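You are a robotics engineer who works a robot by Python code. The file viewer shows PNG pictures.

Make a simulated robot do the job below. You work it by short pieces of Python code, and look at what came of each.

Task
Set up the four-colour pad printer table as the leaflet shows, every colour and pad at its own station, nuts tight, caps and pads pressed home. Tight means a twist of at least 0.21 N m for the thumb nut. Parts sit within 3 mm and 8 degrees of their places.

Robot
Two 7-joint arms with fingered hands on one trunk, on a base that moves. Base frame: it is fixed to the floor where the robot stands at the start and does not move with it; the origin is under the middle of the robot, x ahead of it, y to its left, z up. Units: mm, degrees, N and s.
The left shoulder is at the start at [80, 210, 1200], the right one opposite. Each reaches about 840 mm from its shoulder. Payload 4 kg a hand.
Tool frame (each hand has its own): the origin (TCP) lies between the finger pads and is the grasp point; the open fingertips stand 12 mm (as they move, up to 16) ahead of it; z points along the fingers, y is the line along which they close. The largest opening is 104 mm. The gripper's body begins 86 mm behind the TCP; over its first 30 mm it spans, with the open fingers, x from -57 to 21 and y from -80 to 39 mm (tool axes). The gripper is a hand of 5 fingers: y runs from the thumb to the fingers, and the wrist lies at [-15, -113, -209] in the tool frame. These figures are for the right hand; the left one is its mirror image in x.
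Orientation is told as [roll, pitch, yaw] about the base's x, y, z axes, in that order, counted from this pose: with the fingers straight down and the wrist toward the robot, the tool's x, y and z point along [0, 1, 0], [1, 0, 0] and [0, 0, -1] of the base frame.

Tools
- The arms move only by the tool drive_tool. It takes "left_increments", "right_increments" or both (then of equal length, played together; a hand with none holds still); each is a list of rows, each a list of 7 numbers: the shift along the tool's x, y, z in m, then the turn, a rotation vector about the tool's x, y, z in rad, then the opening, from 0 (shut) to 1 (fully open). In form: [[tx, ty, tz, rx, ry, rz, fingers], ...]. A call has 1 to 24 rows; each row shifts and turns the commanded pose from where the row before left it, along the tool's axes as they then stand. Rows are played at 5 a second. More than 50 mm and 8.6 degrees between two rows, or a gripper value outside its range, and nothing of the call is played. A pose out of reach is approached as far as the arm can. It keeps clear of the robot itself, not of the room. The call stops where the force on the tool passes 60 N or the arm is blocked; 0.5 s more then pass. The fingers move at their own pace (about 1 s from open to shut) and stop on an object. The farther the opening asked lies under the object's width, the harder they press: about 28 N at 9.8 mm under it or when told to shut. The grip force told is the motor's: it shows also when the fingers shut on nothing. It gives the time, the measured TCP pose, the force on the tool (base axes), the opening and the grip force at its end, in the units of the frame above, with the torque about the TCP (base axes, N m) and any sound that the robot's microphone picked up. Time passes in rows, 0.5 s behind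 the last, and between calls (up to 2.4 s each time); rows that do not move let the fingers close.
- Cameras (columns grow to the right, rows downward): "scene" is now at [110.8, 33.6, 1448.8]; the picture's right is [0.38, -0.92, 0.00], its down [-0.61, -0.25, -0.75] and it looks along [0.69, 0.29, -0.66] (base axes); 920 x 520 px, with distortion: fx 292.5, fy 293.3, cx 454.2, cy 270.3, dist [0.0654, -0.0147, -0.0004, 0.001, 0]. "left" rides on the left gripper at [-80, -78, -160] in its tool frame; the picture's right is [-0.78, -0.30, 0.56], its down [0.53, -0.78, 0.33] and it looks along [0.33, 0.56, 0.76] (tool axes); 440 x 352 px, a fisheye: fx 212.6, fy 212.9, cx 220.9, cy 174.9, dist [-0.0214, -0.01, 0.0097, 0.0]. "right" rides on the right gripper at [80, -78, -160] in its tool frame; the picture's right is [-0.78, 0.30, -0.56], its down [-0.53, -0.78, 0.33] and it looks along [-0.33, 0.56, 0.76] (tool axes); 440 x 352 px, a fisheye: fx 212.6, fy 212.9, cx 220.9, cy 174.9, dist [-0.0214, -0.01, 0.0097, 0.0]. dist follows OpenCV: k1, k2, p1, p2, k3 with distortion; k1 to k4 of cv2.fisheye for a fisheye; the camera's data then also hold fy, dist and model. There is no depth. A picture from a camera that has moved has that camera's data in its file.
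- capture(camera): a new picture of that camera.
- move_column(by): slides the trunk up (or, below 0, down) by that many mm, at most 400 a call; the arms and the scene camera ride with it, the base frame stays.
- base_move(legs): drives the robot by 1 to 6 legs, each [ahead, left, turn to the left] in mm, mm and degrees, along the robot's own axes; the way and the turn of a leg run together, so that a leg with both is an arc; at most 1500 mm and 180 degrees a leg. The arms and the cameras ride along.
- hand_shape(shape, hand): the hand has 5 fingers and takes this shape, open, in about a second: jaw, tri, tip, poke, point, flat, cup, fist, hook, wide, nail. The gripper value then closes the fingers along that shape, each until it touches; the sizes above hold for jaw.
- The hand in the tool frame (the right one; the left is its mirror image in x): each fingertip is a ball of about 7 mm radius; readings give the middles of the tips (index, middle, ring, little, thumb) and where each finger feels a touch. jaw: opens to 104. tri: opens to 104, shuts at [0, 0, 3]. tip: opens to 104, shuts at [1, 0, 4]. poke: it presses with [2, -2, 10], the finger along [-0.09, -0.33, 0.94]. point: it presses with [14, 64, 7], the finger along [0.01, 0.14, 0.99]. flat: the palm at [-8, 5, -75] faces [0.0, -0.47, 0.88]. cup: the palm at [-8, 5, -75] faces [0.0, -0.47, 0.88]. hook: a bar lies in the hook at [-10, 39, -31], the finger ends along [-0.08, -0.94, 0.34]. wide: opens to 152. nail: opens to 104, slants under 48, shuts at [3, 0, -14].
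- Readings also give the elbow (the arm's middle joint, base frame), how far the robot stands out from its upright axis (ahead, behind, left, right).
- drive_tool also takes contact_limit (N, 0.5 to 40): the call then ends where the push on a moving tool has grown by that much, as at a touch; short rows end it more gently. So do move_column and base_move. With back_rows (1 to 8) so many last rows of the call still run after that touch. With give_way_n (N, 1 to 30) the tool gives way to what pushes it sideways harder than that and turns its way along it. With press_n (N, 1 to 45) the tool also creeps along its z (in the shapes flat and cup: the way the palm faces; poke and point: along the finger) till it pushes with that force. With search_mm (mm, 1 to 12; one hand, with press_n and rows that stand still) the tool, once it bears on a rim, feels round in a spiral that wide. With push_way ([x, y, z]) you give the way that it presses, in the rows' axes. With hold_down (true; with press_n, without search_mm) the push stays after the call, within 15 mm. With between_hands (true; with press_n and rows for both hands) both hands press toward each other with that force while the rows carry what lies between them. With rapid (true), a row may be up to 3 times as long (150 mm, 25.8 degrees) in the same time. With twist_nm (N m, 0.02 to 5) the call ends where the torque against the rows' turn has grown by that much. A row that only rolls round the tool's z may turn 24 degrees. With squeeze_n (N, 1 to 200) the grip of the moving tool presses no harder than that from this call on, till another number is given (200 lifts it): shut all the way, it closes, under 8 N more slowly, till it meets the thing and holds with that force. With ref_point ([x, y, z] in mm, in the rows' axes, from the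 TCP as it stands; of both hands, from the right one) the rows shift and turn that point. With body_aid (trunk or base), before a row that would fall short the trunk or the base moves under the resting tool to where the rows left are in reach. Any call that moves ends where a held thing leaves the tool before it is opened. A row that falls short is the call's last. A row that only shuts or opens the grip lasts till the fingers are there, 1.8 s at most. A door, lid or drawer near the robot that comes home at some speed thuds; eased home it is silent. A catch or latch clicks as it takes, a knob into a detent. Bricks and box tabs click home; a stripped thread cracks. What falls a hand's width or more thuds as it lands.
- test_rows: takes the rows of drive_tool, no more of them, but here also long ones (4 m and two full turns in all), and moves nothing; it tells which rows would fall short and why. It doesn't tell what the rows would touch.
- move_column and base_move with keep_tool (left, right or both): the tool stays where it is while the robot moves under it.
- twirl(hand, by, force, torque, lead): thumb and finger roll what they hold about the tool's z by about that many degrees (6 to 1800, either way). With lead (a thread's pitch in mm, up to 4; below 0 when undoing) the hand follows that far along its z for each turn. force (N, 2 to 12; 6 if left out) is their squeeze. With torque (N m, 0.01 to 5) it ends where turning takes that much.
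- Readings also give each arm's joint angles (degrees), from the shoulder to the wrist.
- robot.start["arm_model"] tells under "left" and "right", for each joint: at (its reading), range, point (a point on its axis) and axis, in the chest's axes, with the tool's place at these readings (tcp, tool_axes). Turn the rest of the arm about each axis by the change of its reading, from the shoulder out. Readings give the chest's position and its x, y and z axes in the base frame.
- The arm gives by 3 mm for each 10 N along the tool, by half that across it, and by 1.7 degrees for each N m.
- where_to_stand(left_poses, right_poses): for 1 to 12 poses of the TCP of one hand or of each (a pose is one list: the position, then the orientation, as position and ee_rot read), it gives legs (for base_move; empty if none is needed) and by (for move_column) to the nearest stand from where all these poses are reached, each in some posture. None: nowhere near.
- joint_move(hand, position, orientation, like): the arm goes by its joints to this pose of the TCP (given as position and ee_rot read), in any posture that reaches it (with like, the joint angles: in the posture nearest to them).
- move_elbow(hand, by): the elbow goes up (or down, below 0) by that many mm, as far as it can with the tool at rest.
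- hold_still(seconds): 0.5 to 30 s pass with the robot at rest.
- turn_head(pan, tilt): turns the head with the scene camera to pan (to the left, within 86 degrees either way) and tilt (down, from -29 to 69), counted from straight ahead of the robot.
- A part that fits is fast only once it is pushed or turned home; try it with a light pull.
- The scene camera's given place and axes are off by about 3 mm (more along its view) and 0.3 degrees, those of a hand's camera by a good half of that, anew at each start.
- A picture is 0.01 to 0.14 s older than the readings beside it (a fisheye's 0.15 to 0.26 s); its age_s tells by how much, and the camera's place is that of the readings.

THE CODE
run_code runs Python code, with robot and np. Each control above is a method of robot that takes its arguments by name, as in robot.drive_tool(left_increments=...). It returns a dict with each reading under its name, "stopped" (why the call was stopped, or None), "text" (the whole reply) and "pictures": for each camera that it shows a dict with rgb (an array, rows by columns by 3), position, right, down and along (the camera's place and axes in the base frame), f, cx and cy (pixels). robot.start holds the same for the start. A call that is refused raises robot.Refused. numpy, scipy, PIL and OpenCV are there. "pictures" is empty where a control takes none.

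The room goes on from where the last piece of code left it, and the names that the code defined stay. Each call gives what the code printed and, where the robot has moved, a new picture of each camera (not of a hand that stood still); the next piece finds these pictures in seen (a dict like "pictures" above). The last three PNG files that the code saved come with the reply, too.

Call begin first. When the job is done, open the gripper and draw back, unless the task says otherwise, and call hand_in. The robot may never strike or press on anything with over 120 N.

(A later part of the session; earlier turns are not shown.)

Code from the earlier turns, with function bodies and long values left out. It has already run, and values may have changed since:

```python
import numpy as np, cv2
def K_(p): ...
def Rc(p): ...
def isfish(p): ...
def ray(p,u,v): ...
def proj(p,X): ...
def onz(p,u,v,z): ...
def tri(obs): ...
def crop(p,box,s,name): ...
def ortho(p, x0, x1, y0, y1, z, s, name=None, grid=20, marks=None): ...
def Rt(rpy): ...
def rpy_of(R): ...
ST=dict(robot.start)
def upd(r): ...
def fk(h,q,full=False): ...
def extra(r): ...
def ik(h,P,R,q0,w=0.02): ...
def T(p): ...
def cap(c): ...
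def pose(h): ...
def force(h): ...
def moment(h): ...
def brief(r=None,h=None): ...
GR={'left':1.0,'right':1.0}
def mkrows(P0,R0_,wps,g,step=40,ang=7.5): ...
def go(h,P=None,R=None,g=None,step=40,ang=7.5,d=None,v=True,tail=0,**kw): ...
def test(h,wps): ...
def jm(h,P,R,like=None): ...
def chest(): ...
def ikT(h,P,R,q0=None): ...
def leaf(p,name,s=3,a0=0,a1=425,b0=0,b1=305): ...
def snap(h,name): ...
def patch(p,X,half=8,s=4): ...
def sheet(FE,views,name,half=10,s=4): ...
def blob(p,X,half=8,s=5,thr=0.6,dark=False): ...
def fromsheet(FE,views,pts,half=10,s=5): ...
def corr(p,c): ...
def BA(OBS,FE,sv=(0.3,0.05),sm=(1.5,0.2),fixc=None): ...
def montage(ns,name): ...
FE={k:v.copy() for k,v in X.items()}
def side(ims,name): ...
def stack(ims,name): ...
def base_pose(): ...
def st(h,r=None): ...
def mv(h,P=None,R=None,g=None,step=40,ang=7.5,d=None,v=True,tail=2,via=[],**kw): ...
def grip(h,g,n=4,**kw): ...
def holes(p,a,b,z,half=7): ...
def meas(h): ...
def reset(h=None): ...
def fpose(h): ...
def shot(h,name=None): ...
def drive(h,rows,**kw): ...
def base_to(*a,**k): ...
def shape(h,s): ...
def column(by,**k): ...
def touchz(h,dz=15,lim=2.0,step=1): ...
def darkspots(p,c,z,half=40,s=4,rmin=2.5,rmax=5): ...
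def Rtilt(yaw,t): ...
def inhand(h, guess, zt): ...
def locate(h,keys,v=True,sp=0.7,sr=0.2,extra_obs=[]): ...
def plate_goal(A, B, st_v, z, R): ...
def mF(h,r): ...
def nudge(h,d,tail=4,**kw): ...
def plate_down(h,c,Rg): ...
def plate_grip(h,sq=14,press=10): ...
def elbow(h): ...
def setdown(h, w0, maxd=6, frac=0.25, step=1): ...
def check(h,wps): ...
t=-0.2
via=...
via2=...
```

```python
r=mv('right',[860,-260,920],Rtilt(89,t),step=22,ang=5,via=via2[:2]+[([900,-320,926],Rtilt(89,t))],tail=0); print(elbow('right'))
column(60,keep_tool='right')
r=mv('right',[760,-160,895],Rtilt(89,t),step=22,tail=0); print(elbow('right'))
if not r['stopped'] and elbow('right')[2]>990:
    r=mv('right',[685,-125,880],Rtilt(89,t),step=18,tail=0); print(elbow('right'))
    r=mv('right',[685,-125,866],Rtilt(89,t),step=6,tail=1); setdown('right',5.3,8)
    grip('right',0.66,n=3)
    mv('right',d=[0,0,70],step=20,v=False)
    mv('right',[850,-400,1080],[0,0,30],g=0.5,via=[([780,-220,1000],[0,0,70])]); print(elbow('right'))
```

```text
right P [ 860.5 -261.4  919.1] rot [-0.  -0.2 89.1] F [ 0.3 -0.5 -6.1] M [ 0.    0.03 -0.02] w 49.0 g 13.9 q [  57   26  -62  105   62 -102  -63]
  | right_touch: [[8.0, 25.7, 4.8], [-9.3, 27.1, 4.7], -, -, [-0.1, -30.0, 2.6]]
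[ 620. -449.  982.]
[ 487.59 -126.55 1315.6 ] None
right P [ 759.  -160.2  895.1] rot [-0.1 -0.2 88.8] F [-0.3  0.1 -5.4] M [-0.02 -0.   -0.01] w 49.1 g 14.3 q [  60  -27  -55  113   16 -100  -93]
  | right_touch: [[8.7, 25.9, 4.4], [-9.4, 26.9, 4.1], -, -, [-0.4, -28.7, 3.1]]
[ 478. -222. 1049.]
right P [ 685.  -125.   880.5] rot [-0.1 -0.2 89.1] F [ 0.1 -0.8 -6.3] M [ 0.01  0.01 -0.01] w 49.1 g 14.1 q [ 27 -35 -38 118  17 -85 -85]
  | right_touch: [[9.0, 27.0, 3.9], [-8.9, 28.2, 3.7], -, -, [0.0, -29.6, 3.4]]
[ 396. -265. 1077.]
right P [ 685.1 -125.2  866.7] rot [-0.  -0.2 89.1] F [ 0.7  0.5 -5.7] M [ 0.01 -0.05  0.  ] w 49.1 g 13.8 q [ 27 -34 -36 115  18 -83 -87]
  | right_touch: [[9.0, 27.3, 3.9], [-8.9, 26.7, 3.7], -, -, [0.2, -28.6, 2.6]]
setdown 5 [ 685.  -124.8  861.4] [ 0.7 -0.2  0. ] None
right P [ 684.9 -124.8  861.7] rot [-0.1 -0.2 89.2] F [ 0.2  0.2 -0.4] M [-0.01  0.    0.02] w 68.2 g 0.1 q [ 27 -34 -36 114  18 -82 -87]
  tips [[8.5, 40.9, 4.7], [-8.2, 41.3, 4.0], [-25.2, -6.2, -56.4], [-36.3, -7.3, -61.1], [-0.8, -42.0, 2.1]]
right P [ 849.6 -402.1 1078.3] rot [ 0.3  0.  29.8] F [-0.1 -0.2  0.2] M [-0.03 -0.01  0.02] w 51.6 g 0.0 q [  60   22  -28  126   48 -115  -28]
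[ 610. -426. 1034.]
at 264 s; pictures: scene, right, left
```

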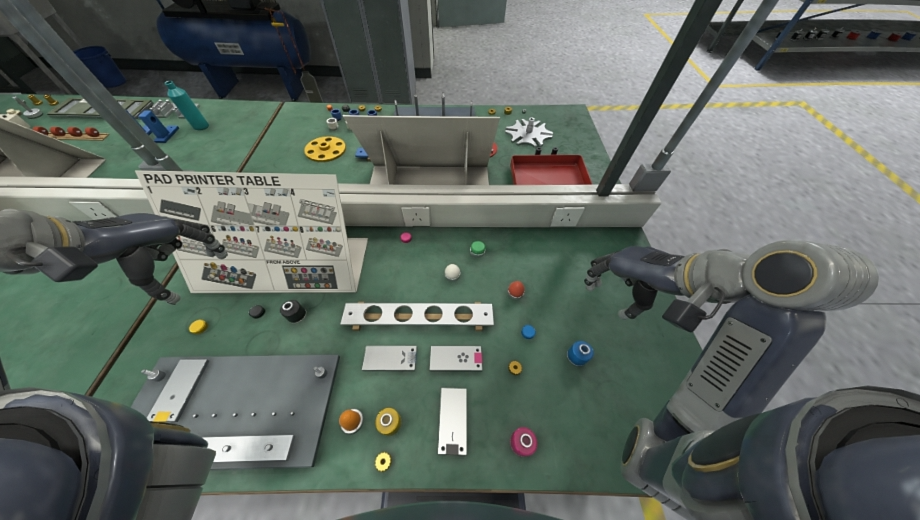

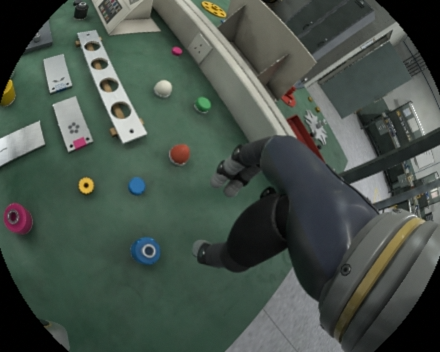

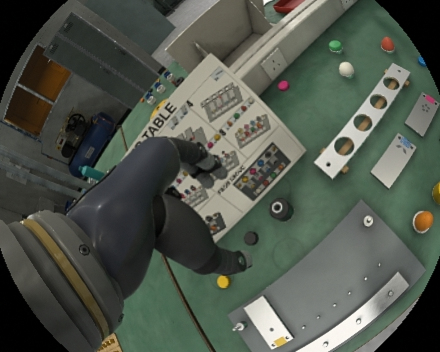

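```python
r=upd(robot.move_elbow(hand='right',by=150)); print(elbow('right'),r['stopped'])
base_to(320,0)
column(-55)
mv('left',[815,-134,935],Rtilt(0,-0.7),g=0.64,via=[([760,200,1020],[0,0,0]),([800,-60,980],[0,0,0])],tail=3); print(elbow('left'))
p=shot('left'); ortho(p,760,870,-220,-50,860,6,'a.png',grid=10)
A,B=holes(p,(832,-185),(796,-185),860)
```

```text
[ 507. -597. 1175.] None
base [ 318.5    1.1 1315.8] [317.8   1.    0.3] None
[ 320.68   -0.99 1261.5 ] None
left P [ 816.9 -136.4  935.9] rot [ 0.1 -0.9  0.2] F [ 0.3 -0.8 -0.1] M [ 0.04 -0.01 -0.03] w 66.1 g 0.1 q [-14  57 -67  72  15 -88  74]
[ 645.  174. 1089.]
holes [ 829.7 -184.   860. ] [ 793.7 -184.1  860. ] sep 36.0 mid [ 811.7 -184.   860. ] ang 0.1
at 273 s; pictures: scene, right, left, a.png
```

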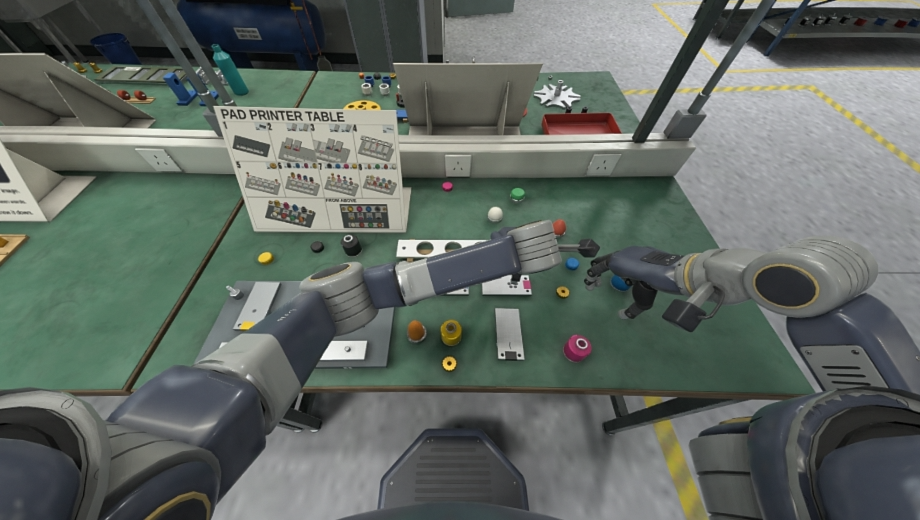

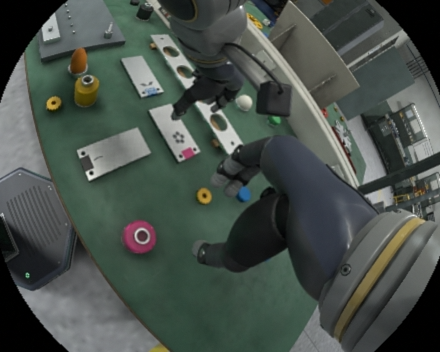

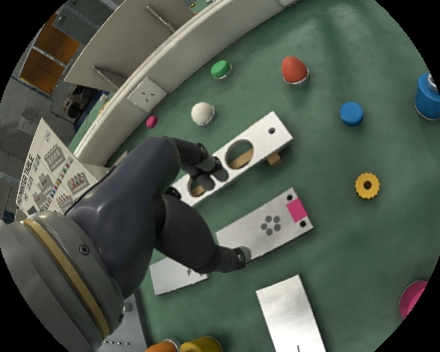

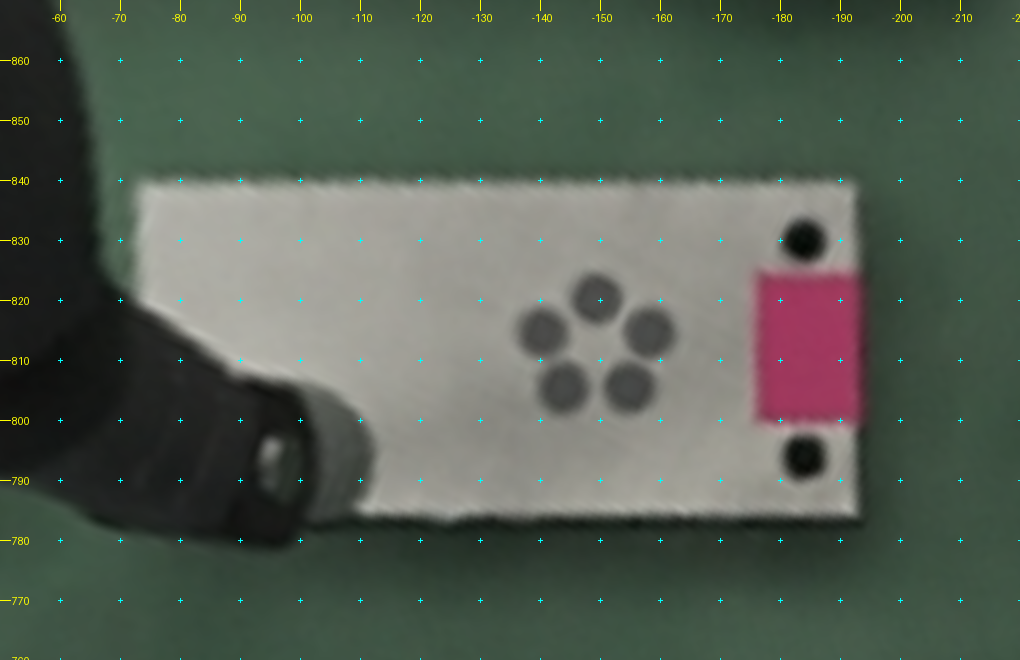

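```python
t=-0.6
if plate_down('left',(811.8,-133),Rtilt(0.1,t)):
    r=plate_grip('left',14,5)
    A,B=inhand('left',[(-51,17),(-51,-19)],2.0)
    via=[([810,-125,890],Rtilt(0,t)),([800,30,900],Rtilt(0,t)),([790,80,930],Rtilt(0,t)),([770,260,930],Rtilt(-35,t)),([748,365,915],Rtilt(-90,t))]
    if not r['stopped'] and check('left',via+[([746.5,369,876],Rtilt(-90,t))]):
        r=mv('left',[746.5,369.3,892],Rtilt(-90,t),step=22,ang=5,via=via,tail=3)
        locate('left',['pin4','pin5','pin6','pin7']); A,B=inhand('left',[A,B],2.0)
        P,R=fpose('left'); print(P+R@A,P+R@B)
```

```text
left P [ 811.9 -132.6  864.6] rot [-0.1 -0.7  0.1] F [ 0.4  0.  -0.1] M [ 0.02 -0.02 -0.02] w 66.1 g 0.0 q [-13  50 -71  67  10 -79  78]
left P [ 811.9 -131.9  861.5] rot [-0.4 -0.5 -0. ] F [0.  0.3 3.6] M [ 0.01  0.18 -0.04] w 60.4 g 0.0 q [-14  50 -71  67  10 -78  77]
  | left_touch: [-, [13.8, 36.0, 12.9], -, -, [-4.5, -42.9, 11.7]]
left P [ 812.  -132.1  861.7] rot [-0.4 -0.5 -0.1] F [-0.2  0.1  5.1] M [-0.02  0.12  0.  ] w 49.4 g 13.7 q [-14  50 -71  67  10 -78  77]
  | left_touch: [[-9.4, 26.0, 3.7], [9.3, 27.5, 5.4], -, -, [-0.7, -32.2, 4.8]]
  tips [[-9.2, 31.1, 3.7], [9.4, 30.9, 3.8], [24.8, -7.5, -60.1], [36.3, -7.0, -66.4], [-0.5, -35.4, 2.3]]
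left P [ 811.8 -131.7  870.3] rot [-0.4 -0.5 -0.1] F [ 0.3 -0.  -5.3] M [-0.04 -0.01 -0.02] w 47.9 g 13.8 q [-13  50 -70  68  10 -80  77]
  | left_touch: [[-9.4, 26.9, 3.6], [7.4, 26.7, 4.2], -, -, [1.2, -28.9, 3.2]]
[[-9.2, 31.1, 3.7], [8.4, 30.9, 3.3], [25.0, -5.2, -64.9], [37.1, -6.3, -71.1], [-0.3, -33.4, 3.2]] [ 621.04  179.39 1065.4 ]
inhand [-50.83  17.99   2.  ] [-51.28 -18.54   2.  ] sep 36.54
left P [745.5 368.9 892.8] rot [ -0.   -0.3 -90.1] F [-0.1  0.1 -5.7] M [-0.03  0.01  0.01] w 48.2 g 14.1 q [ 72  64 -86  67 102 -88 -98]
  | left_touch: [[-9.2, 26.5, 4.3], [9.4, 27.5, 3.5], -, -, [1.0, -29.5, 4.1]]
locate [-0.5   0.57 -0.59  0.11 -0.02 -0.13] res [ 0.1  0.1 -0.1 -0.1 -0.1 -0.   0.2  0.1]
inhand [-50.5   16.92   2.  ] [-50.36 -19.33   2.  ] sep 36.25
[694.39 352.72 890.28] [694.69 388.98 890.16]
at 293 s; pictures: scene, left
```

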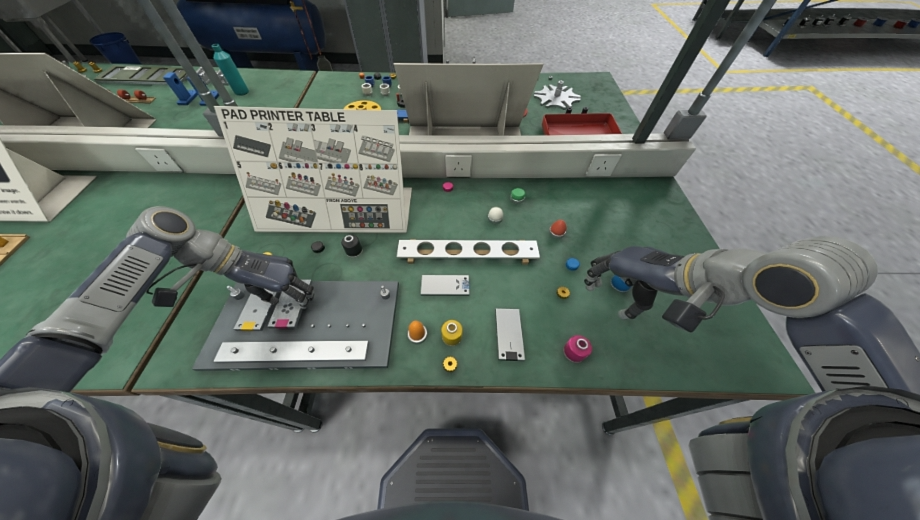

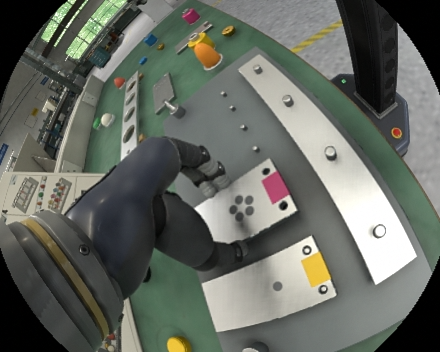

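```python
P,R=fpose('left'); Pg,Rg=plate_goal(A,B,370.7,887.5,R); print(Pg,rpy_of(Rg))
mv('left',Pg,Rg,step=3,tail=2)
def lower(h,w0,zmin,step=1.0,fmax=3.0,comply=0.25):
    while fpose(h)[0][2]>zmin:
        F=mF(h,ST) if 'last' in dir() else np.zeros(3)
        r=nudge(h,[0,0,-step],tail=2); F=mF(h,r); print(fpose(h)[0].round(1),F.round(1),moment(h).round(2),r[h+'_width'])
        if r['stopped']: print(r['stopped']); break
        if F[2]>-w0+fmax: break
        if np.hypot(F[0],F[1])>1.0: nudge(h,[comply*F[0],comply*F[1],0],tail=0)
lower('left',5.4,875)
inhand('left',[A,B],2.0)
p=shot('left'); crop(p,(180,120,340,280),6,'a.png')
```

```text
[745.83 369.69 887.5 ] [  0.02  -0.19 -89.79]
left P [745.8 369.6 887.5] rot [ -0.1  -0.3 -89.7] F [ 0.   0.3 -5.7] M [-0.02  0.04 -0.01] w 48.2 g 13.6 q [ 72  64 -86  66 101 -88 -98]
  | left_touch: [[-8.4, 27.4, 4.7], [8.9, 26.5, 4.7], -, -, [0.4, -29.7, 4.4]]
[745.7 369.5 886.7] [-0.4  0.  -5.5] [ 0.01 -0.05  0.01] 48.2
[745.8 369.5 885.7] [-0.2 -0.1 -5.9] [-0.01  0.04  0.  ] 48.2
[745.9 369.5 884.7] [ 0.2  0.4 -5.3] [ 0.01  0.02 -0.01] 48.1
[745.9 369.7 884. ] [ 0.   0.2 -5.6] [ 0.01  0.02 -0.08] 48.1
[746.  369.9 883.2] [-0.1  0.6 -5.2] [-0.03  0.01 -0.05] 48.1
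[746.  369.8 882.5] [-0.   1.  -5.5] [ 0.   -0.04 -0.07] 48.1
[746.  369.9 881.5] [-0.3  0.5 -4.6] [-0.01  0.01  0.  ] 48.1
[746.  369.8 880.5] [-0.2  0.6 -4.3] [ 0.04  0.03 -0.02] 48.1
[745.9 369.9 879.6] [-0.9  1.5 -2.7] [ 0.06  0.01 -0.05] 48.0
[745.5 370.3 878.8] [-0.3 -0.1  0.3] [-0.01 -0.02 -0.04] 48.3
inhand [-49.83  18.18   2.  ] [-50.11 -17.53   2.  ] sep 35.71
at 302 s; pictures: scene, left, a.png
```

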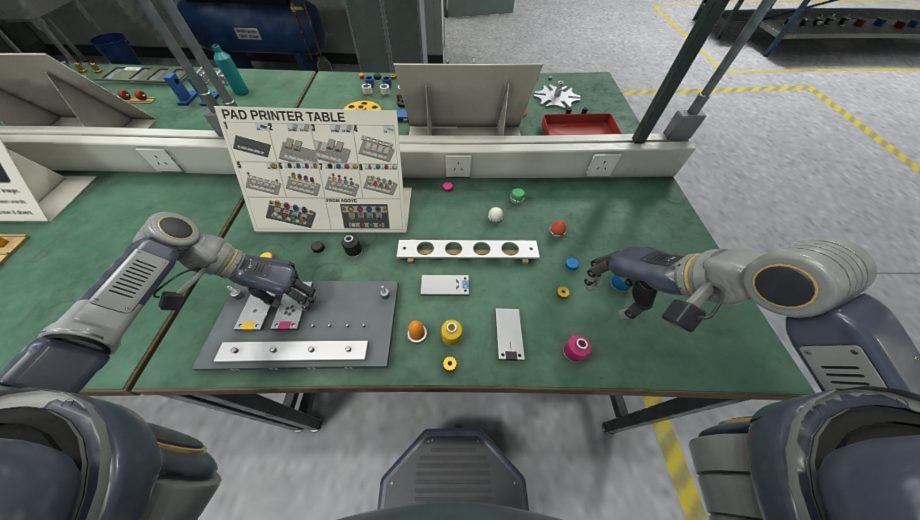

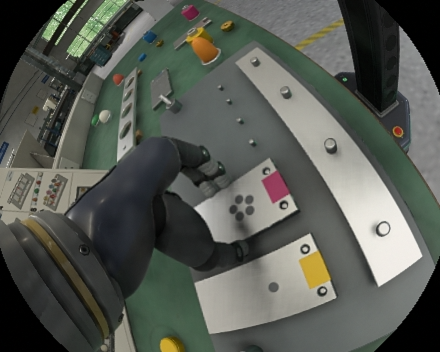

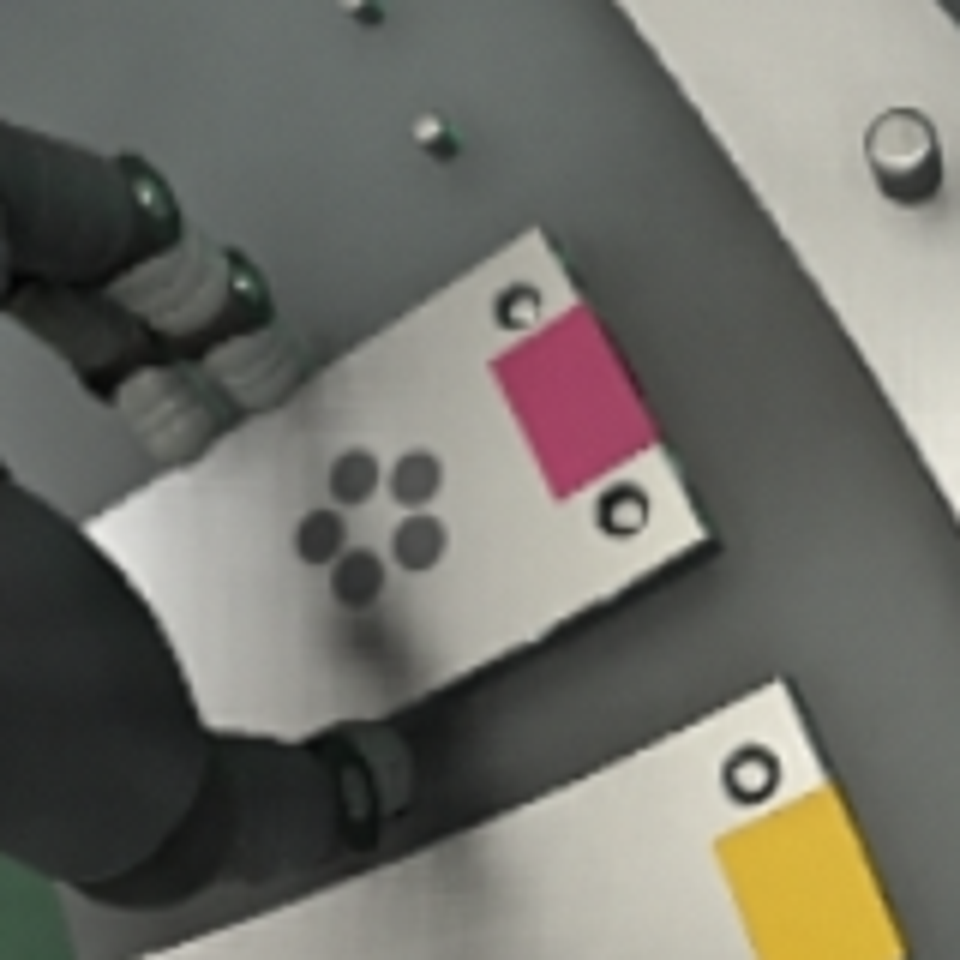

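```python
grip('left',0.57,n=4)
mv('left',d=[0,0,60],step=12,v=False)
p=shot('left'); ortho(p,660,830,320,500,876,5,'a.png',grid=10,marks=[FE['pin%d'%i] for i in range(4)])
mv('left',[811,20,935],Rtilt(0,t),g=0.64,via=[([770,250,970],[0,0,-45])],tail=3)
p=shot('left'); A,B=holes(p,(828.5,-31),(792.5,-31),860)
ortho(p,760,870,-70,100,860,5,'b.png',grid=10)
```

```text
left P [745.5 370.3 879.3] rot [ -0.   -0.3 -89.6] F [-0.  -0.1 -0.6] M [-0.01  0.    0.  ] w 59.9 g 0.1 q [  72   63  -86   65  101  -87 -100]
  tips [[-9.2, 36.3, 3.9], [8.6, 36.9, 4.5], [24.4, -7.2, -56.1], [36.4, -7.8, -63.1], [0.5, -37.7, 3.6]]
left P [812.8  20.6 933.2] rot [ 0.2 -0.8 -0.1] F [-0.1 -0.1 -0.2] M [ 0.03 -0.   -0.02] w 66.7 g 0.2 q [ 21  52 -82  98  17 -87  67]
holes [829.7 -27.2 860. ] [793.8 -27.1 860. ] sep 35.8 mid [811.7 -27.1 860. ] ang -0.2
at 311 s; pictures: scene, left, a.png, b.png
```

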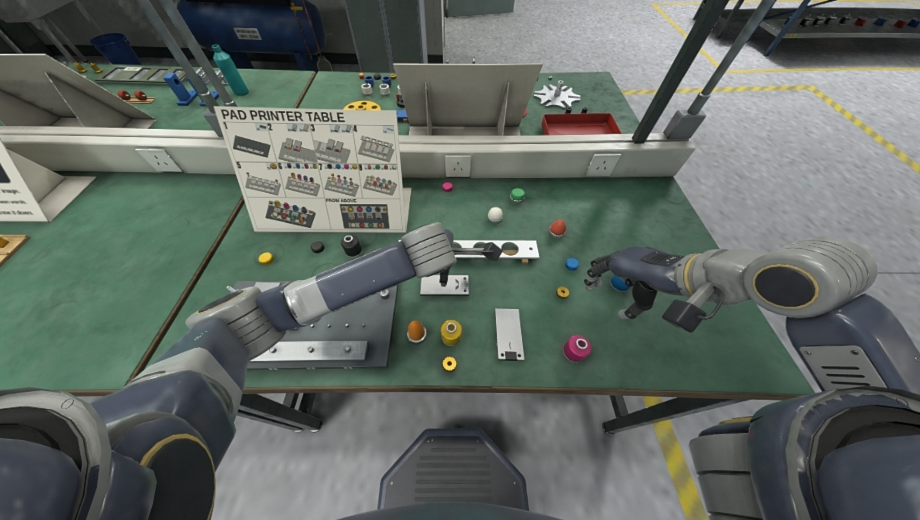

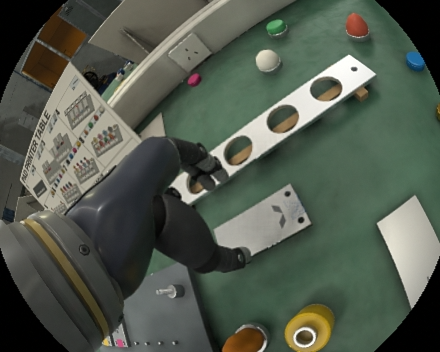

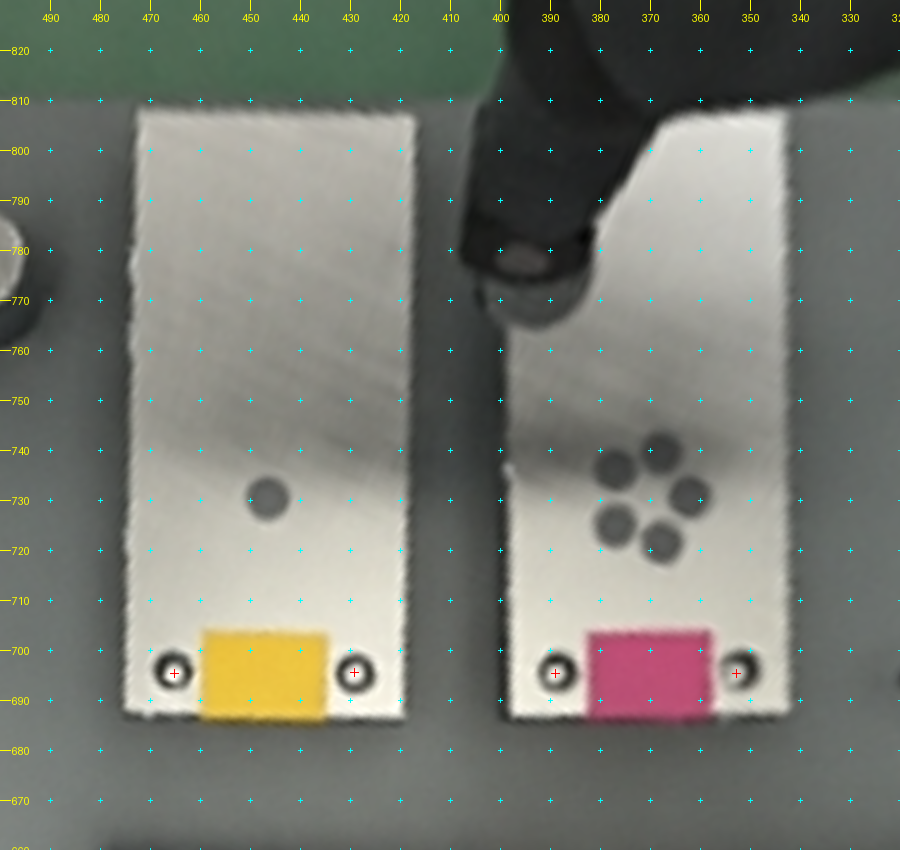

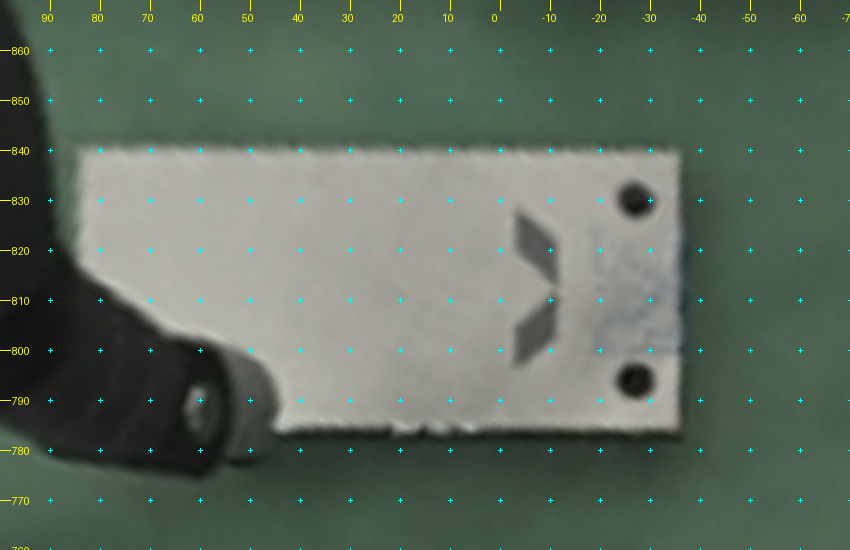

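```python
if plate_down('left',(811.9,23.9),Rtilt(-0.1,t)):
    r=plate_grip('left',14,5)
    A,B=inhand('left',[(-51,17),(-51,-19)],2.0)
    via=[([808,30,890],Rtilt(0,t)),([795,50,930],Rtilt(0,t)),([775,200,930],Rtilt(-45,t)),([768,290,918],Rtilt(-90,t))]
    if not r['stopped'] and check('left',via+[([746.5,293,876],Rtilt(-90,t))]):
        r=mv('left',[768,293.5,893],Rtilt(-90,t),step=22,ang=5,via=via,tail=3)
        locate('left',['pin4','pin5','pin6','pin7']); A,B=inhand('left',[A,B],2.0)
        P,R=fpose('left'); print(P+R@A,P+R@B)
```

```text
left P [811.6  24.4 865.1] rot [-0.1 -0.6 -0.1] F [ 0.5 -0.2 -0.3] M [-0.01 -0.01  0.  ] w 66.7 g 0.0 q [ 25  46 -89  92  11 -77  69]
left P [811.7  24.4 861.8] rot [-0.2 -0.4 -0.2] F [0.3 0.1 3.5] M [0.02 0.15 0.  ] w 60.7 g 0.2 q [ 25  46 -90  91  11 -76  69]
  | left_touch: [-, [13.3, 37.4, 12.2], -, -, [-4.5, -43.3, 11.3]]
left P [811.5  24.1 861.8] rot [-0.2 -0.4 -0.4] F [-0.3  0.4  5.1] M [ 0.01  0.15 -0.05] w 49.1 g 13.8 q [ 25  46 -90  91  11 -76  69]
  | left_touch: [[-9.0, 27.6, 5.6], [8.8, 26.5, 3.7], -, -, [-1.7, -31.7, 5.7]]
  tips [[-8.1, 31.3, 4.7], [10.1, 31.1, 4.0], [24.7, -6.6, -59.2], [36.0, -7.8, -67.1], [-0.4, -34.9, 2.8]]
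left P [812.2  24.2 867.5] rot [-0.  -0.6 -0.2] F [ 0.2 -0.  -5.8] M [0.07 0.02 0.02] w 48.1 g 13.9 q [ 25  46 -89  92  11 -77  69]
  | left_touch: [[-8.6, 26.9, 4.0], [9.3, 26.3, 3.2], -, -, [-1.0, -30.2, 2.8]]
[[-8.1, 31.3, 4.7], [10.1, 31.1, 4.0], [25.0, -5.5, -64.9], [36.5, -5.2, -69.8], [-0.4, -34.9, 2.8]] [ 585.18  318.53 1050.1 ]
inhand [-54.12  16.88   2.  ] [-54.7  -19.64   2.  ] sep 36.53
left P [766.2 292.1 893.8] rot [ -0.2  -0.8 -89.9] F [-0.1 -0.2 -5.7] M [-0.   -0.03 -0.01] w 47.8 g 14.1 q [ 66  66 -92  73 106 -78 -88]
  | left_touch: [[-9.0, 27.0, 3.1], [8.1, 25.5, 3.8], -, -, [0.2, -30.6, 3.6]]
locate [ 0.3   0.57  0.15 -0.04  0.01 -0.08] res [ 0.1  0.2 -0.1 -0.   0.  -0.   0.  -0.1]
inhand [-54.87  16.22   2.  ] [-54.75 -19.73   2.  ] sep 35.95
[711.59 276.46 892.35] [711.71 312.41 891.84]
at 328 s; pictures: scene, left
```

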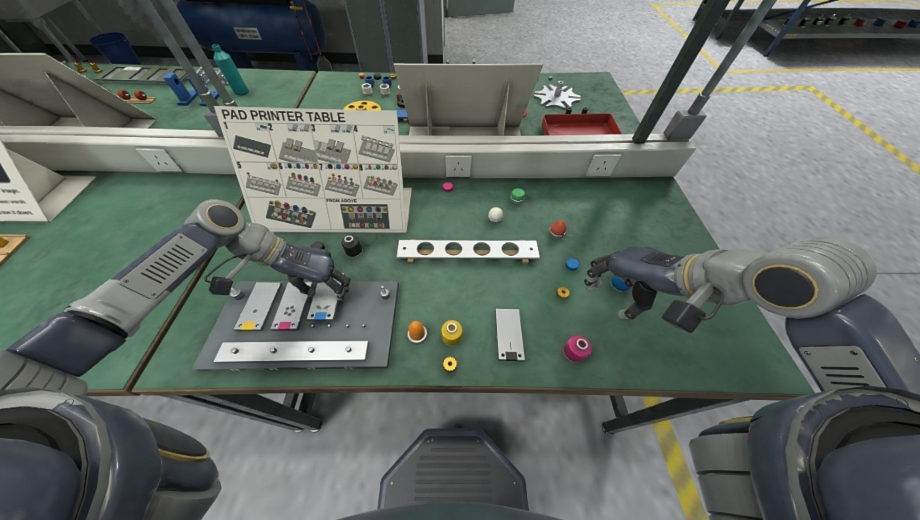

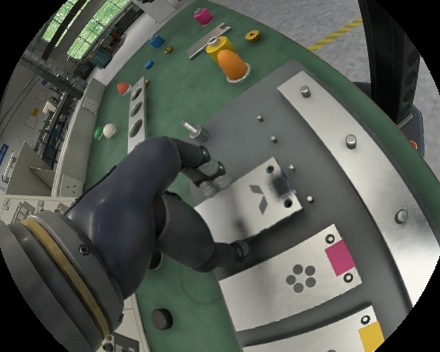

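```python
P,R=fpose('left'); Pg,Rg=plate_goal(A,B,294.6,888,R); print(Pg,rpy_of(Rg))
mv('left',Pg,Rg,step=5,tail=3)
locate('left',['pin6','pin7']); A,B=inhand('left',[A,B],2.0)
P,R=fpose('left'); print(P+R@A,P+R@B)
Pg,Rg=plate_goal(A,B,294.6,887,R); mv('left',Pg,Rg,step=3,tail=2,v=False)
lower('left',5.4,875)
inhand('left',[A,B],2.0)
p=shot('left'); crop(p,(180,120,340,280),6,'a.png')
```

```text
[750.22 293.05 888.  ] [ -0.16  -0.8  -89.81]
left P [749.9 292.7 888.2] rot [ -0.2  -0.7 -89.8] F [ 0.1 -0.1 -5.3] M [ 0.01 -0.01  0.03] w 48.3 g 14.1 q [ 70  65 -93  77 104 -78 -88]
  | left_touch: [[-7.3, 26.1, 4.7], [7.6, 25.9, 4.0], -, -, [0.1, -29.7, 2.0]]
locate [-0.81 -0.55  0.23 -0.01  0.03 -0.03] res [-0.1 -0.1  0.1 -0. ]
inhand [-54.45  16.15   2.  ] [-54.46 -19.65   2.  ] sep 35.80
[694.67 275.89 886.84] [694.59 311.68 886.36]
[749.9 292.9 886. ] [-0.2  0.5 -5.3] [-0.04  0.   -0.03] 48.5
[750.  293.  885.2] [-0.   0.1 -5. ] [-0.01  0.01 -0.02] 48.5
[749.9 292.9 884.2] [ 0.   0.1 -5.5] [-0.01  0.06 -0.01] 48.5
[749.9 293.  883.3] [ 0.   0.5 -4.8] [-0.01 -0.02  0.01] 48.5
[749.8 293.  882.5] [-1.2 -0.1 -5.2] [ 0.02 -0.02 -0.03] 48.5
[749.4 293.  881.3] [-0.6 -0.7 -4.9] [-0.   -0.01  0.  ] 48.5
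[749.4 293.1 880.3] [-0.7 -0.2 -5.2] [-0.05  0.02  0.04] 48.5
[749.3 293.4 879.5] [-0.4 -0.3 -3.4] [0.07 0.01 0.04] 48.5
[749.3 293.6 878.8] [ 0.1 -0.5 -2. ] [0.06 0.04 0.03] 48.1
inhand [-53.68  18.21   2.  ] [-53.47 -17.83   2.  ] sep 36.04
at 337 s; pictures: scene, left, a.png
```

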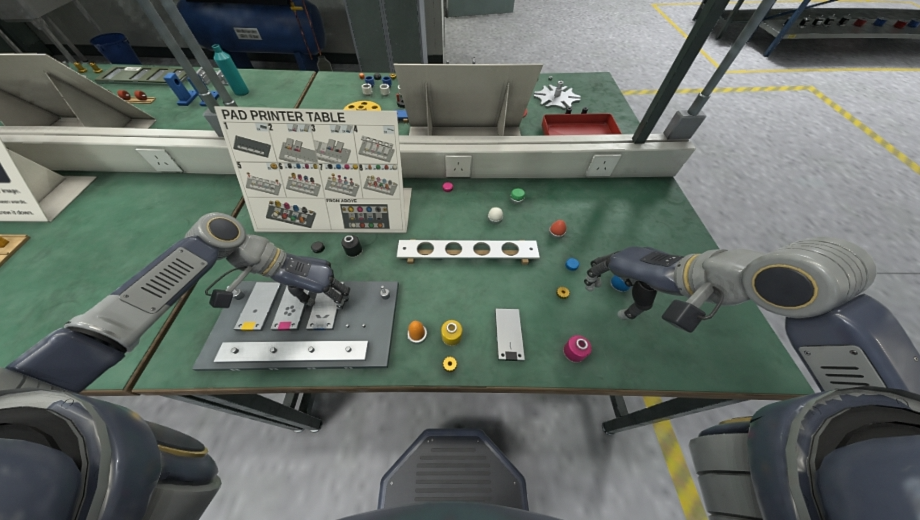

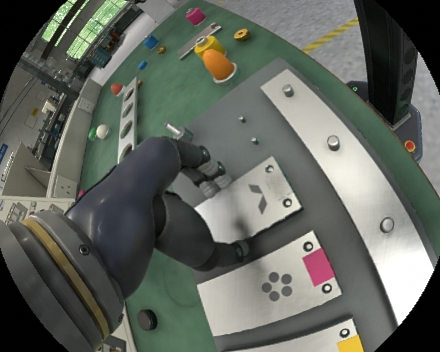

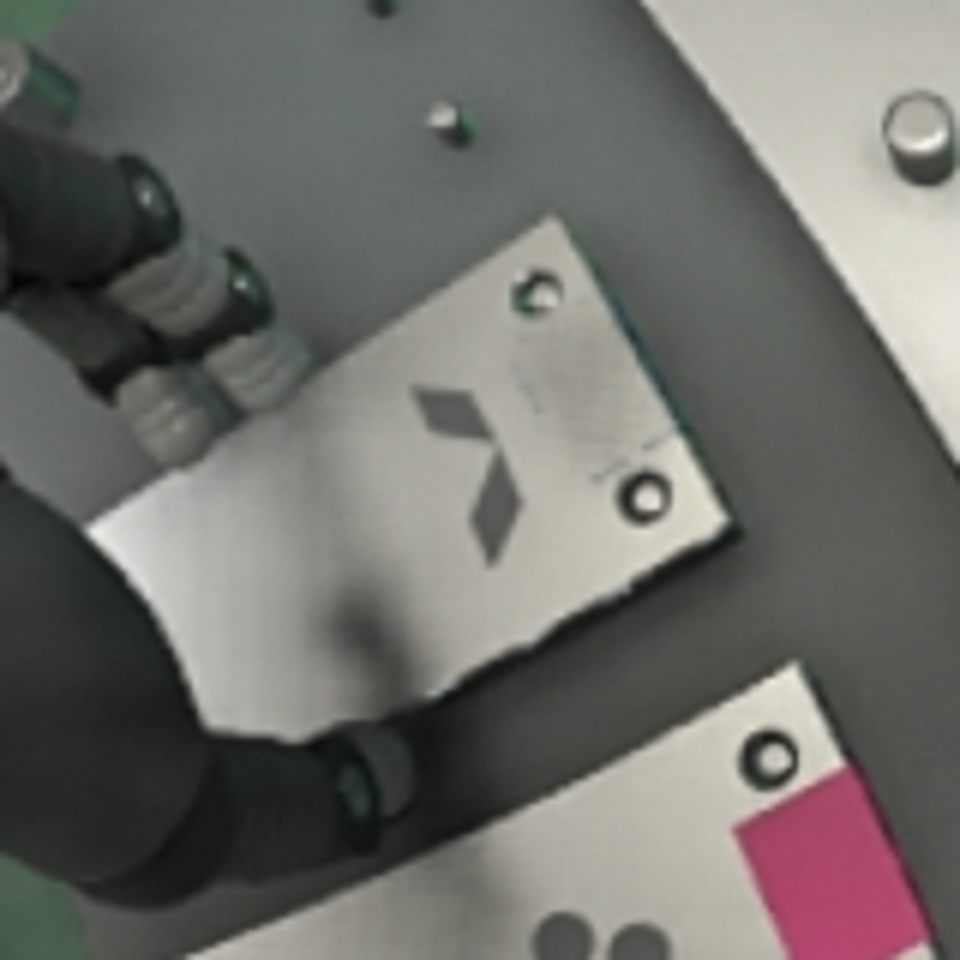

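```python
nudge('left',[0,0,-0.6],tail=1)
grip('left',0.57,n=4)
mv('left',d=[0,0,60],step=12,v=False)
mv('left',[685,-126,935],Rtilt(-91,t),g=0.64,via=[([740,150,980],[0,0,-90]),([690,-100,980],[0,0,-90])],tail=5); print(elbow('left'))
p=shot('left'); A,B=holes(p,(634,-108),(634,-144),860)
ortho(p,600,770,-190,-60,860,5,'b.png',grid=10)
```

```text
left P [749.4 293.8 879. ] rot [ -0.2  -0.7 -89.9] F [ 0.1 -0.3 -0.8] M [-0.01 -0.03 -0.04] w 59.8 g 0.0 q [ 70  65 -94  75 105 -77 -89]
  tips [[-8.2, 37.1, 3.1], [8.4, 37.4, 4.2], [25.1, -7.1, -55.2], [36.0, -7.8, -62.5], [0.1, -37.6, 3.2]]
left P [ 685.8 -125.4  934.3] rot [  0.3  -0.5 -90.9] F [-0.1 -0.1 -0.2] M [-0.01  0.01  0.  ] w 66.7 g 0.0 q [ 12  70 -95  91  77 -49 -14]
[ 669.  286. 1160.]
holes [ 633.8 -107.6  860. ] [ 632.4 -143.7  860. ] sep 36.1 mid [ 633.1 -125.6  860. ] ang 87.8
at 346 s; pictures: scene, left, b.png
```

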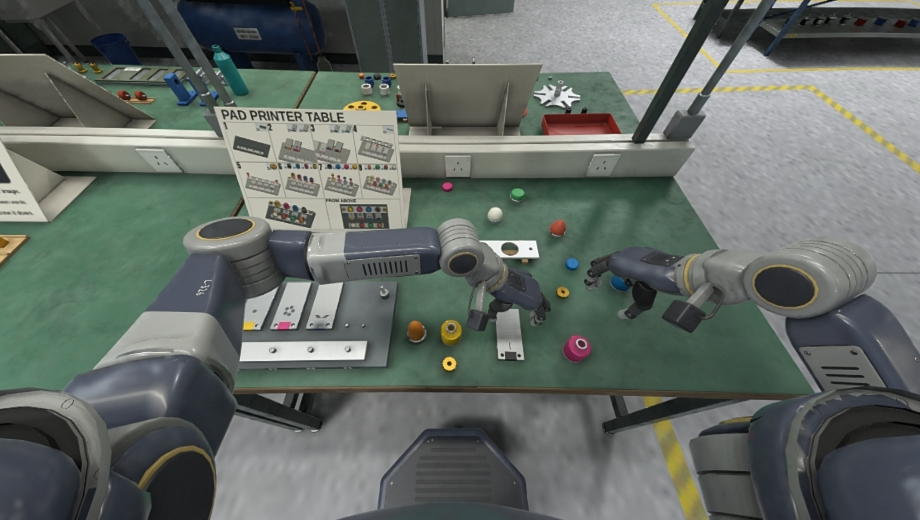

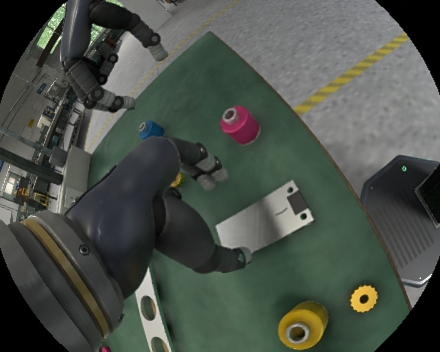

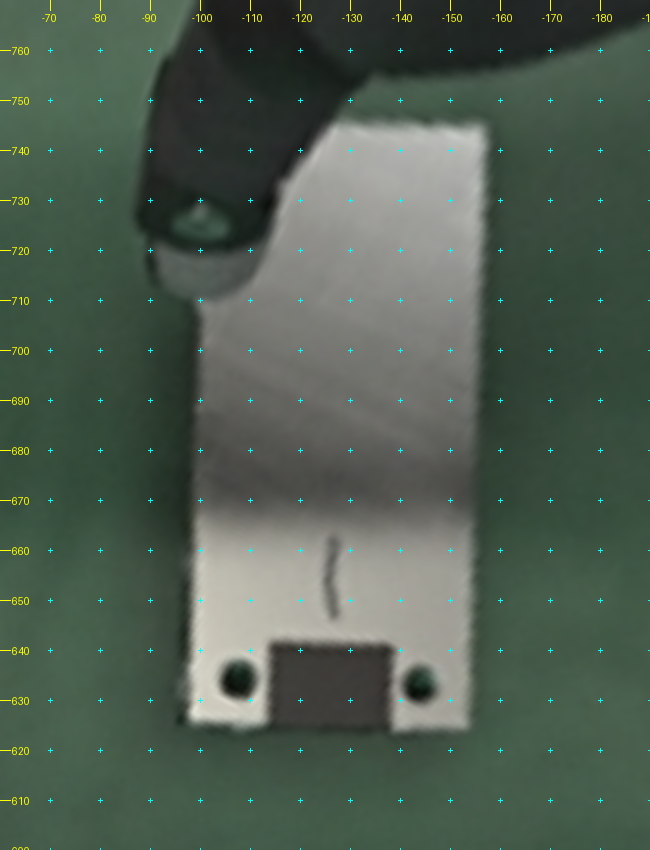

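```python
if plate_down('left',(683.4,-127.5),Rtilt(-91.7,t)):
    r=plate_grip('left',14,5)
    A,B=inhand('left',[(-49.5,17),(-49.5,-19)],2.0)
    via=[([700,-127,885],Rtilt(-90,t)),([790,-100,890],Rtilt(-90,t)),([795,30,900],Rtilt(-90,t)),([790,80,934],Rtilt(-90,t))]
    if not r['stopped'] and check('left',via+[([762,218,934],Rtilt(-90,t)),([744,217,876],Rtilt(-90,t))]):
        r=mv('left',[762,222,932],Rtilt(-90,t),step=22,ang=5,via=via,tail=4)
        p=shot('left'); crop(p,(160,100,400,340),4,'a.png')
        locate('left',['pin6','pin7']); A,B=inhand('left',[A,B],2.0)
        P,R=fpose('left'); print(P+R@A,P+R@B)
```

```text
left P [ 683.5 -127.6  864.1] rot [  0.1  -0.5 -91.8] F [ 0.2 -0.4 -0.2] M [0.01 0.01 0.02] w 66.7 g 0.1 q [  11   62 -100   84   75  -43  -20]
left P [ 684.  -127.5  861.4] rot [  0.   -0.4 -91.8] F [-0.3  0.2  4.4] M [0.24 0.03 0.04] w 61.0 g 0.0 q [  11   62 -100   84   75  -43  -21]
  | left_touch: [-, -, -, -, [-4.2, -42.6, 11.3]]
left P [ 684.2 -127.5  861.4] rot [  0.   -0.4 -91.8] F [-0.1  0.3  4.9] M [0.15 0.02 0.02] w 50.1 g 13.5 q [ 11  62 -99  84  75 -43 -21]
  | left_touch: [[-8.8, 25.7, 3.7], [8.4, 25.9, 3.9], -, -, [-1.5, -32.5, 5.4]]
  tips [[-8.9, 31.4, 3.7], [8.2, 31.1, 3.6], [24.8, -7.0, -59.2], [34.7, -7.9, -65.6], [-0.4, -34.6, 2.9]]
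left P [ 683.6 -127.4  870.7] rot [ -0.   -0.4 -91.8] F [-0.2 -0.2 -5.6] M [-0.05 -0.01  0.02] w 48.2 g 14.0 q [ 11  62 -99  85  75 -44 -20]
  | left_touch: [[-7.6, 26.1, 4.0], [9.1, 26.3, 4.5], -, -, [-0.2, -29.8, 2.8]]
[[-7.9, 31.0, 3.3], [8.2, 31.1, 3.6], [25.3, -5.2, -65.0], [37.4, -5.3, -70.5], [-0.4, -34.6, 2.9]] [ 652.75  283.23 1122.5 ]
inhand [-51.72  17.06   2.  ] [-51.6  -19.14   2.  ] sep 36.20
left P [763.2 223.1 930.3] rot [ -0.   -0.9 -89.9] F [ 0.3  0.1 -5.5] M [-0.04  0.    0.03] w 48.1 g 13.9 q [ 63  67 -90  84 104 -75 -74]
  | left_touch: [[-7.9, 25.0, 3.0], [8.8, 25.8, 3.6], -, -, [0.2, -30.9, 2.7]]
locate [ 0.56  0.88 -0.28  0.06 -0.06 -0.1 ] res [-0.1  0.   0.1  0.1]
inhand [-51.    17.29   2.  ] [-50.96 -18.55   2.  ] sep 35.84
[712.73 206.64 928.23] [712.77 242.47 927.68]
at 363 s; pictures: scene, left, a.png
```

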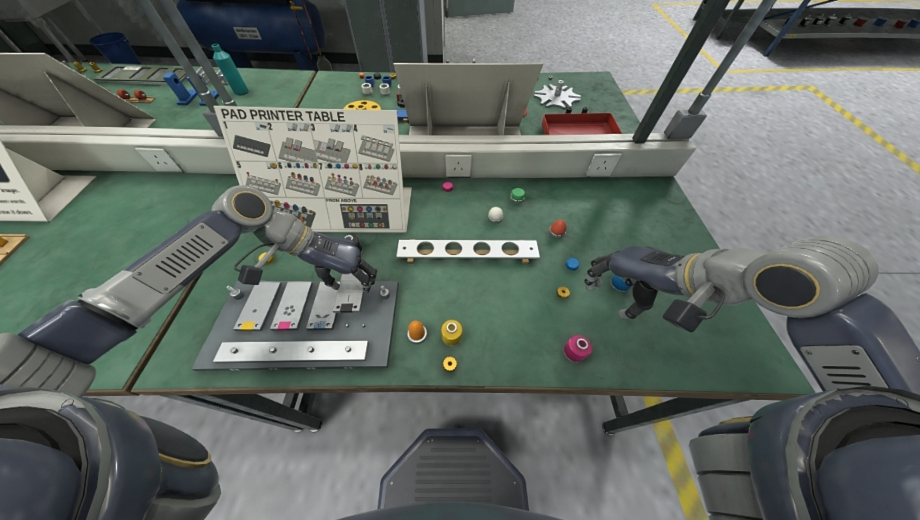

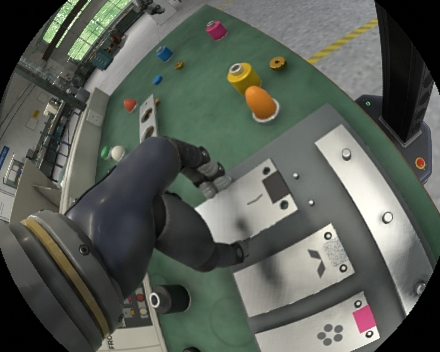

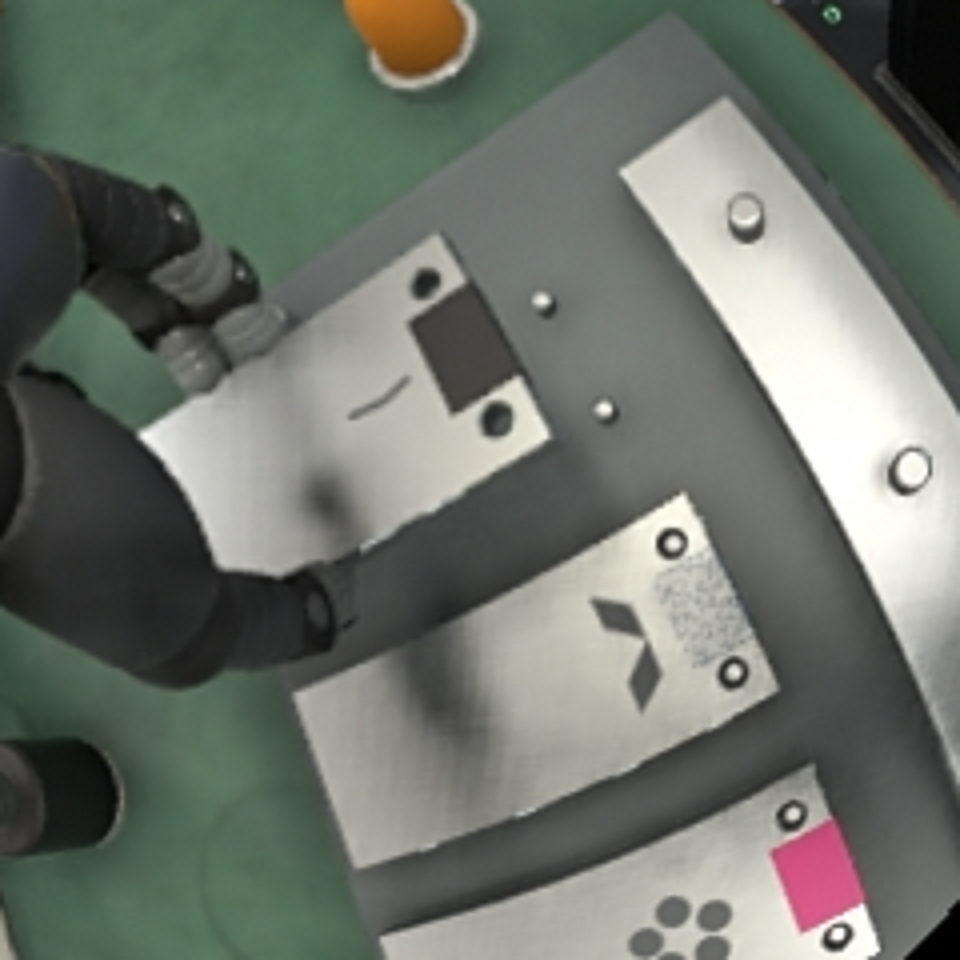

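```python
p=shot('left')
LM={}
for k,g in [('leafA',(716,303.5)),('leafB',(716,286))]:
    X=np.array([*g,876.]); X=blob(p,X,half=8,dark=True,thr=.4); LM[k]=blob(p,X,half=8,dark=True,thr=.4)
print(LM)
def lm_obs(h,keys):
    p=shot(h); o=[]
    for k in keys:
        X=blob(p,LM[k],half=8,dark=True,thr=.4); o.append((LM[k],proj(p,X)[0]))
    return o
P,R=fpose('left'); Pg,Rg=plate_goal(A,B,218.4,890,R); print(Pg,rpy_of(Rg))
r=mv('left',Pg,Rg,step=6,via=[(Pg+[0,0,35],Rg)],tail=3,contact_limit=3)
if not r['stopped']:
    locate('left',[],extra_obs=lm_obs('left',['leafA','leafB'])); A,B=inhand('left',[A,B],2.0)
    P,R=fpose('left'); print(P+R@A,P+R@B)
    Pg,Rg=plate_goal(A,B,218.4,887,R); mv('left',Pg,Rg,step=3,tail=2,v=False)
    lower('left',5.4,875)
    inhand('left',[A,B],2.0)
p=shot('left'); crop(p,(180,120,340,280),6,'a.png')
```

```text
{'leafA': array([715.65, 303.24, 876.  ]), 'leafB': array([715.75, 286.22, 876.  ])}
[746.38 217.86 890.  ] [  0.06  -0.88 -89.94]
left P [746.3 217.5 889.5] rot [  0.   -0.9 -89.9] F [-0.2  0.2 -5.6] M [-0.02  0.03  0.  ] w 48.1 g 14.2 q [ 66  62 -95  86 100 -71 -76]
  | left_touch: [[-8.3, 26.2, 3.6], [9.0, 25.9, 3.9], -, -, [0.3, -29.9, 2.5]]
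locate [-1.7  -0.56 -0.29 -0.04  0.    0.12] res [ 0.  -0.2  0.   0.1]
inhand [-51.11  17.08   2.  ] [-51.23 -19.     2.  ] sep 36.08
[693.59 199.63 887.5 ] [693.35 235.69 886.9 ]
[746.6 217.3 886. ] [-0.2  0.1 -5.7] [-0.03  0.02 -0.01] 48.1
[746.6 217.3 885.1] [ 0.  -0.2 -5.2] [-0.04 -0.05 -0.01] 48.1
[746.9 217.2 884. ] [-0.2  0.5 -5.2] [-0.04 -0.01 -0.02] 48.1
[747.1 217.2 883. ] [-0.9  0.7 -5.7] [ 0.01  0.02 -0.04] 48.1
[747.1 217.1 881.9] [-0.8 -0.2 -5.3] [-0.02  0.01  0.01] 48.1
[746.9 217.2 880.8] [-0.3  0.2 -5. ] [ 0.    0.   -0.01] 48.1
[746.9 217.3 880. ] [-0.7  0.1 -5.2] [-0.03 -0.01  0.03] 48.1
[746.8 217.2 879.1] [-0.9 -0.2 -3.8] [-0.02 -0.06 -0.02] 48.1
[746.8 217.2 878.4] [-0.5  0.1 -2. ] [-0.02  0.02 -0.04] 48.2
inhand [-50.58  18.32   2.  ] [-50.48 -18.3    2.  ] sep 36.62
at 373 s; pictures: scene, left, a.png
```

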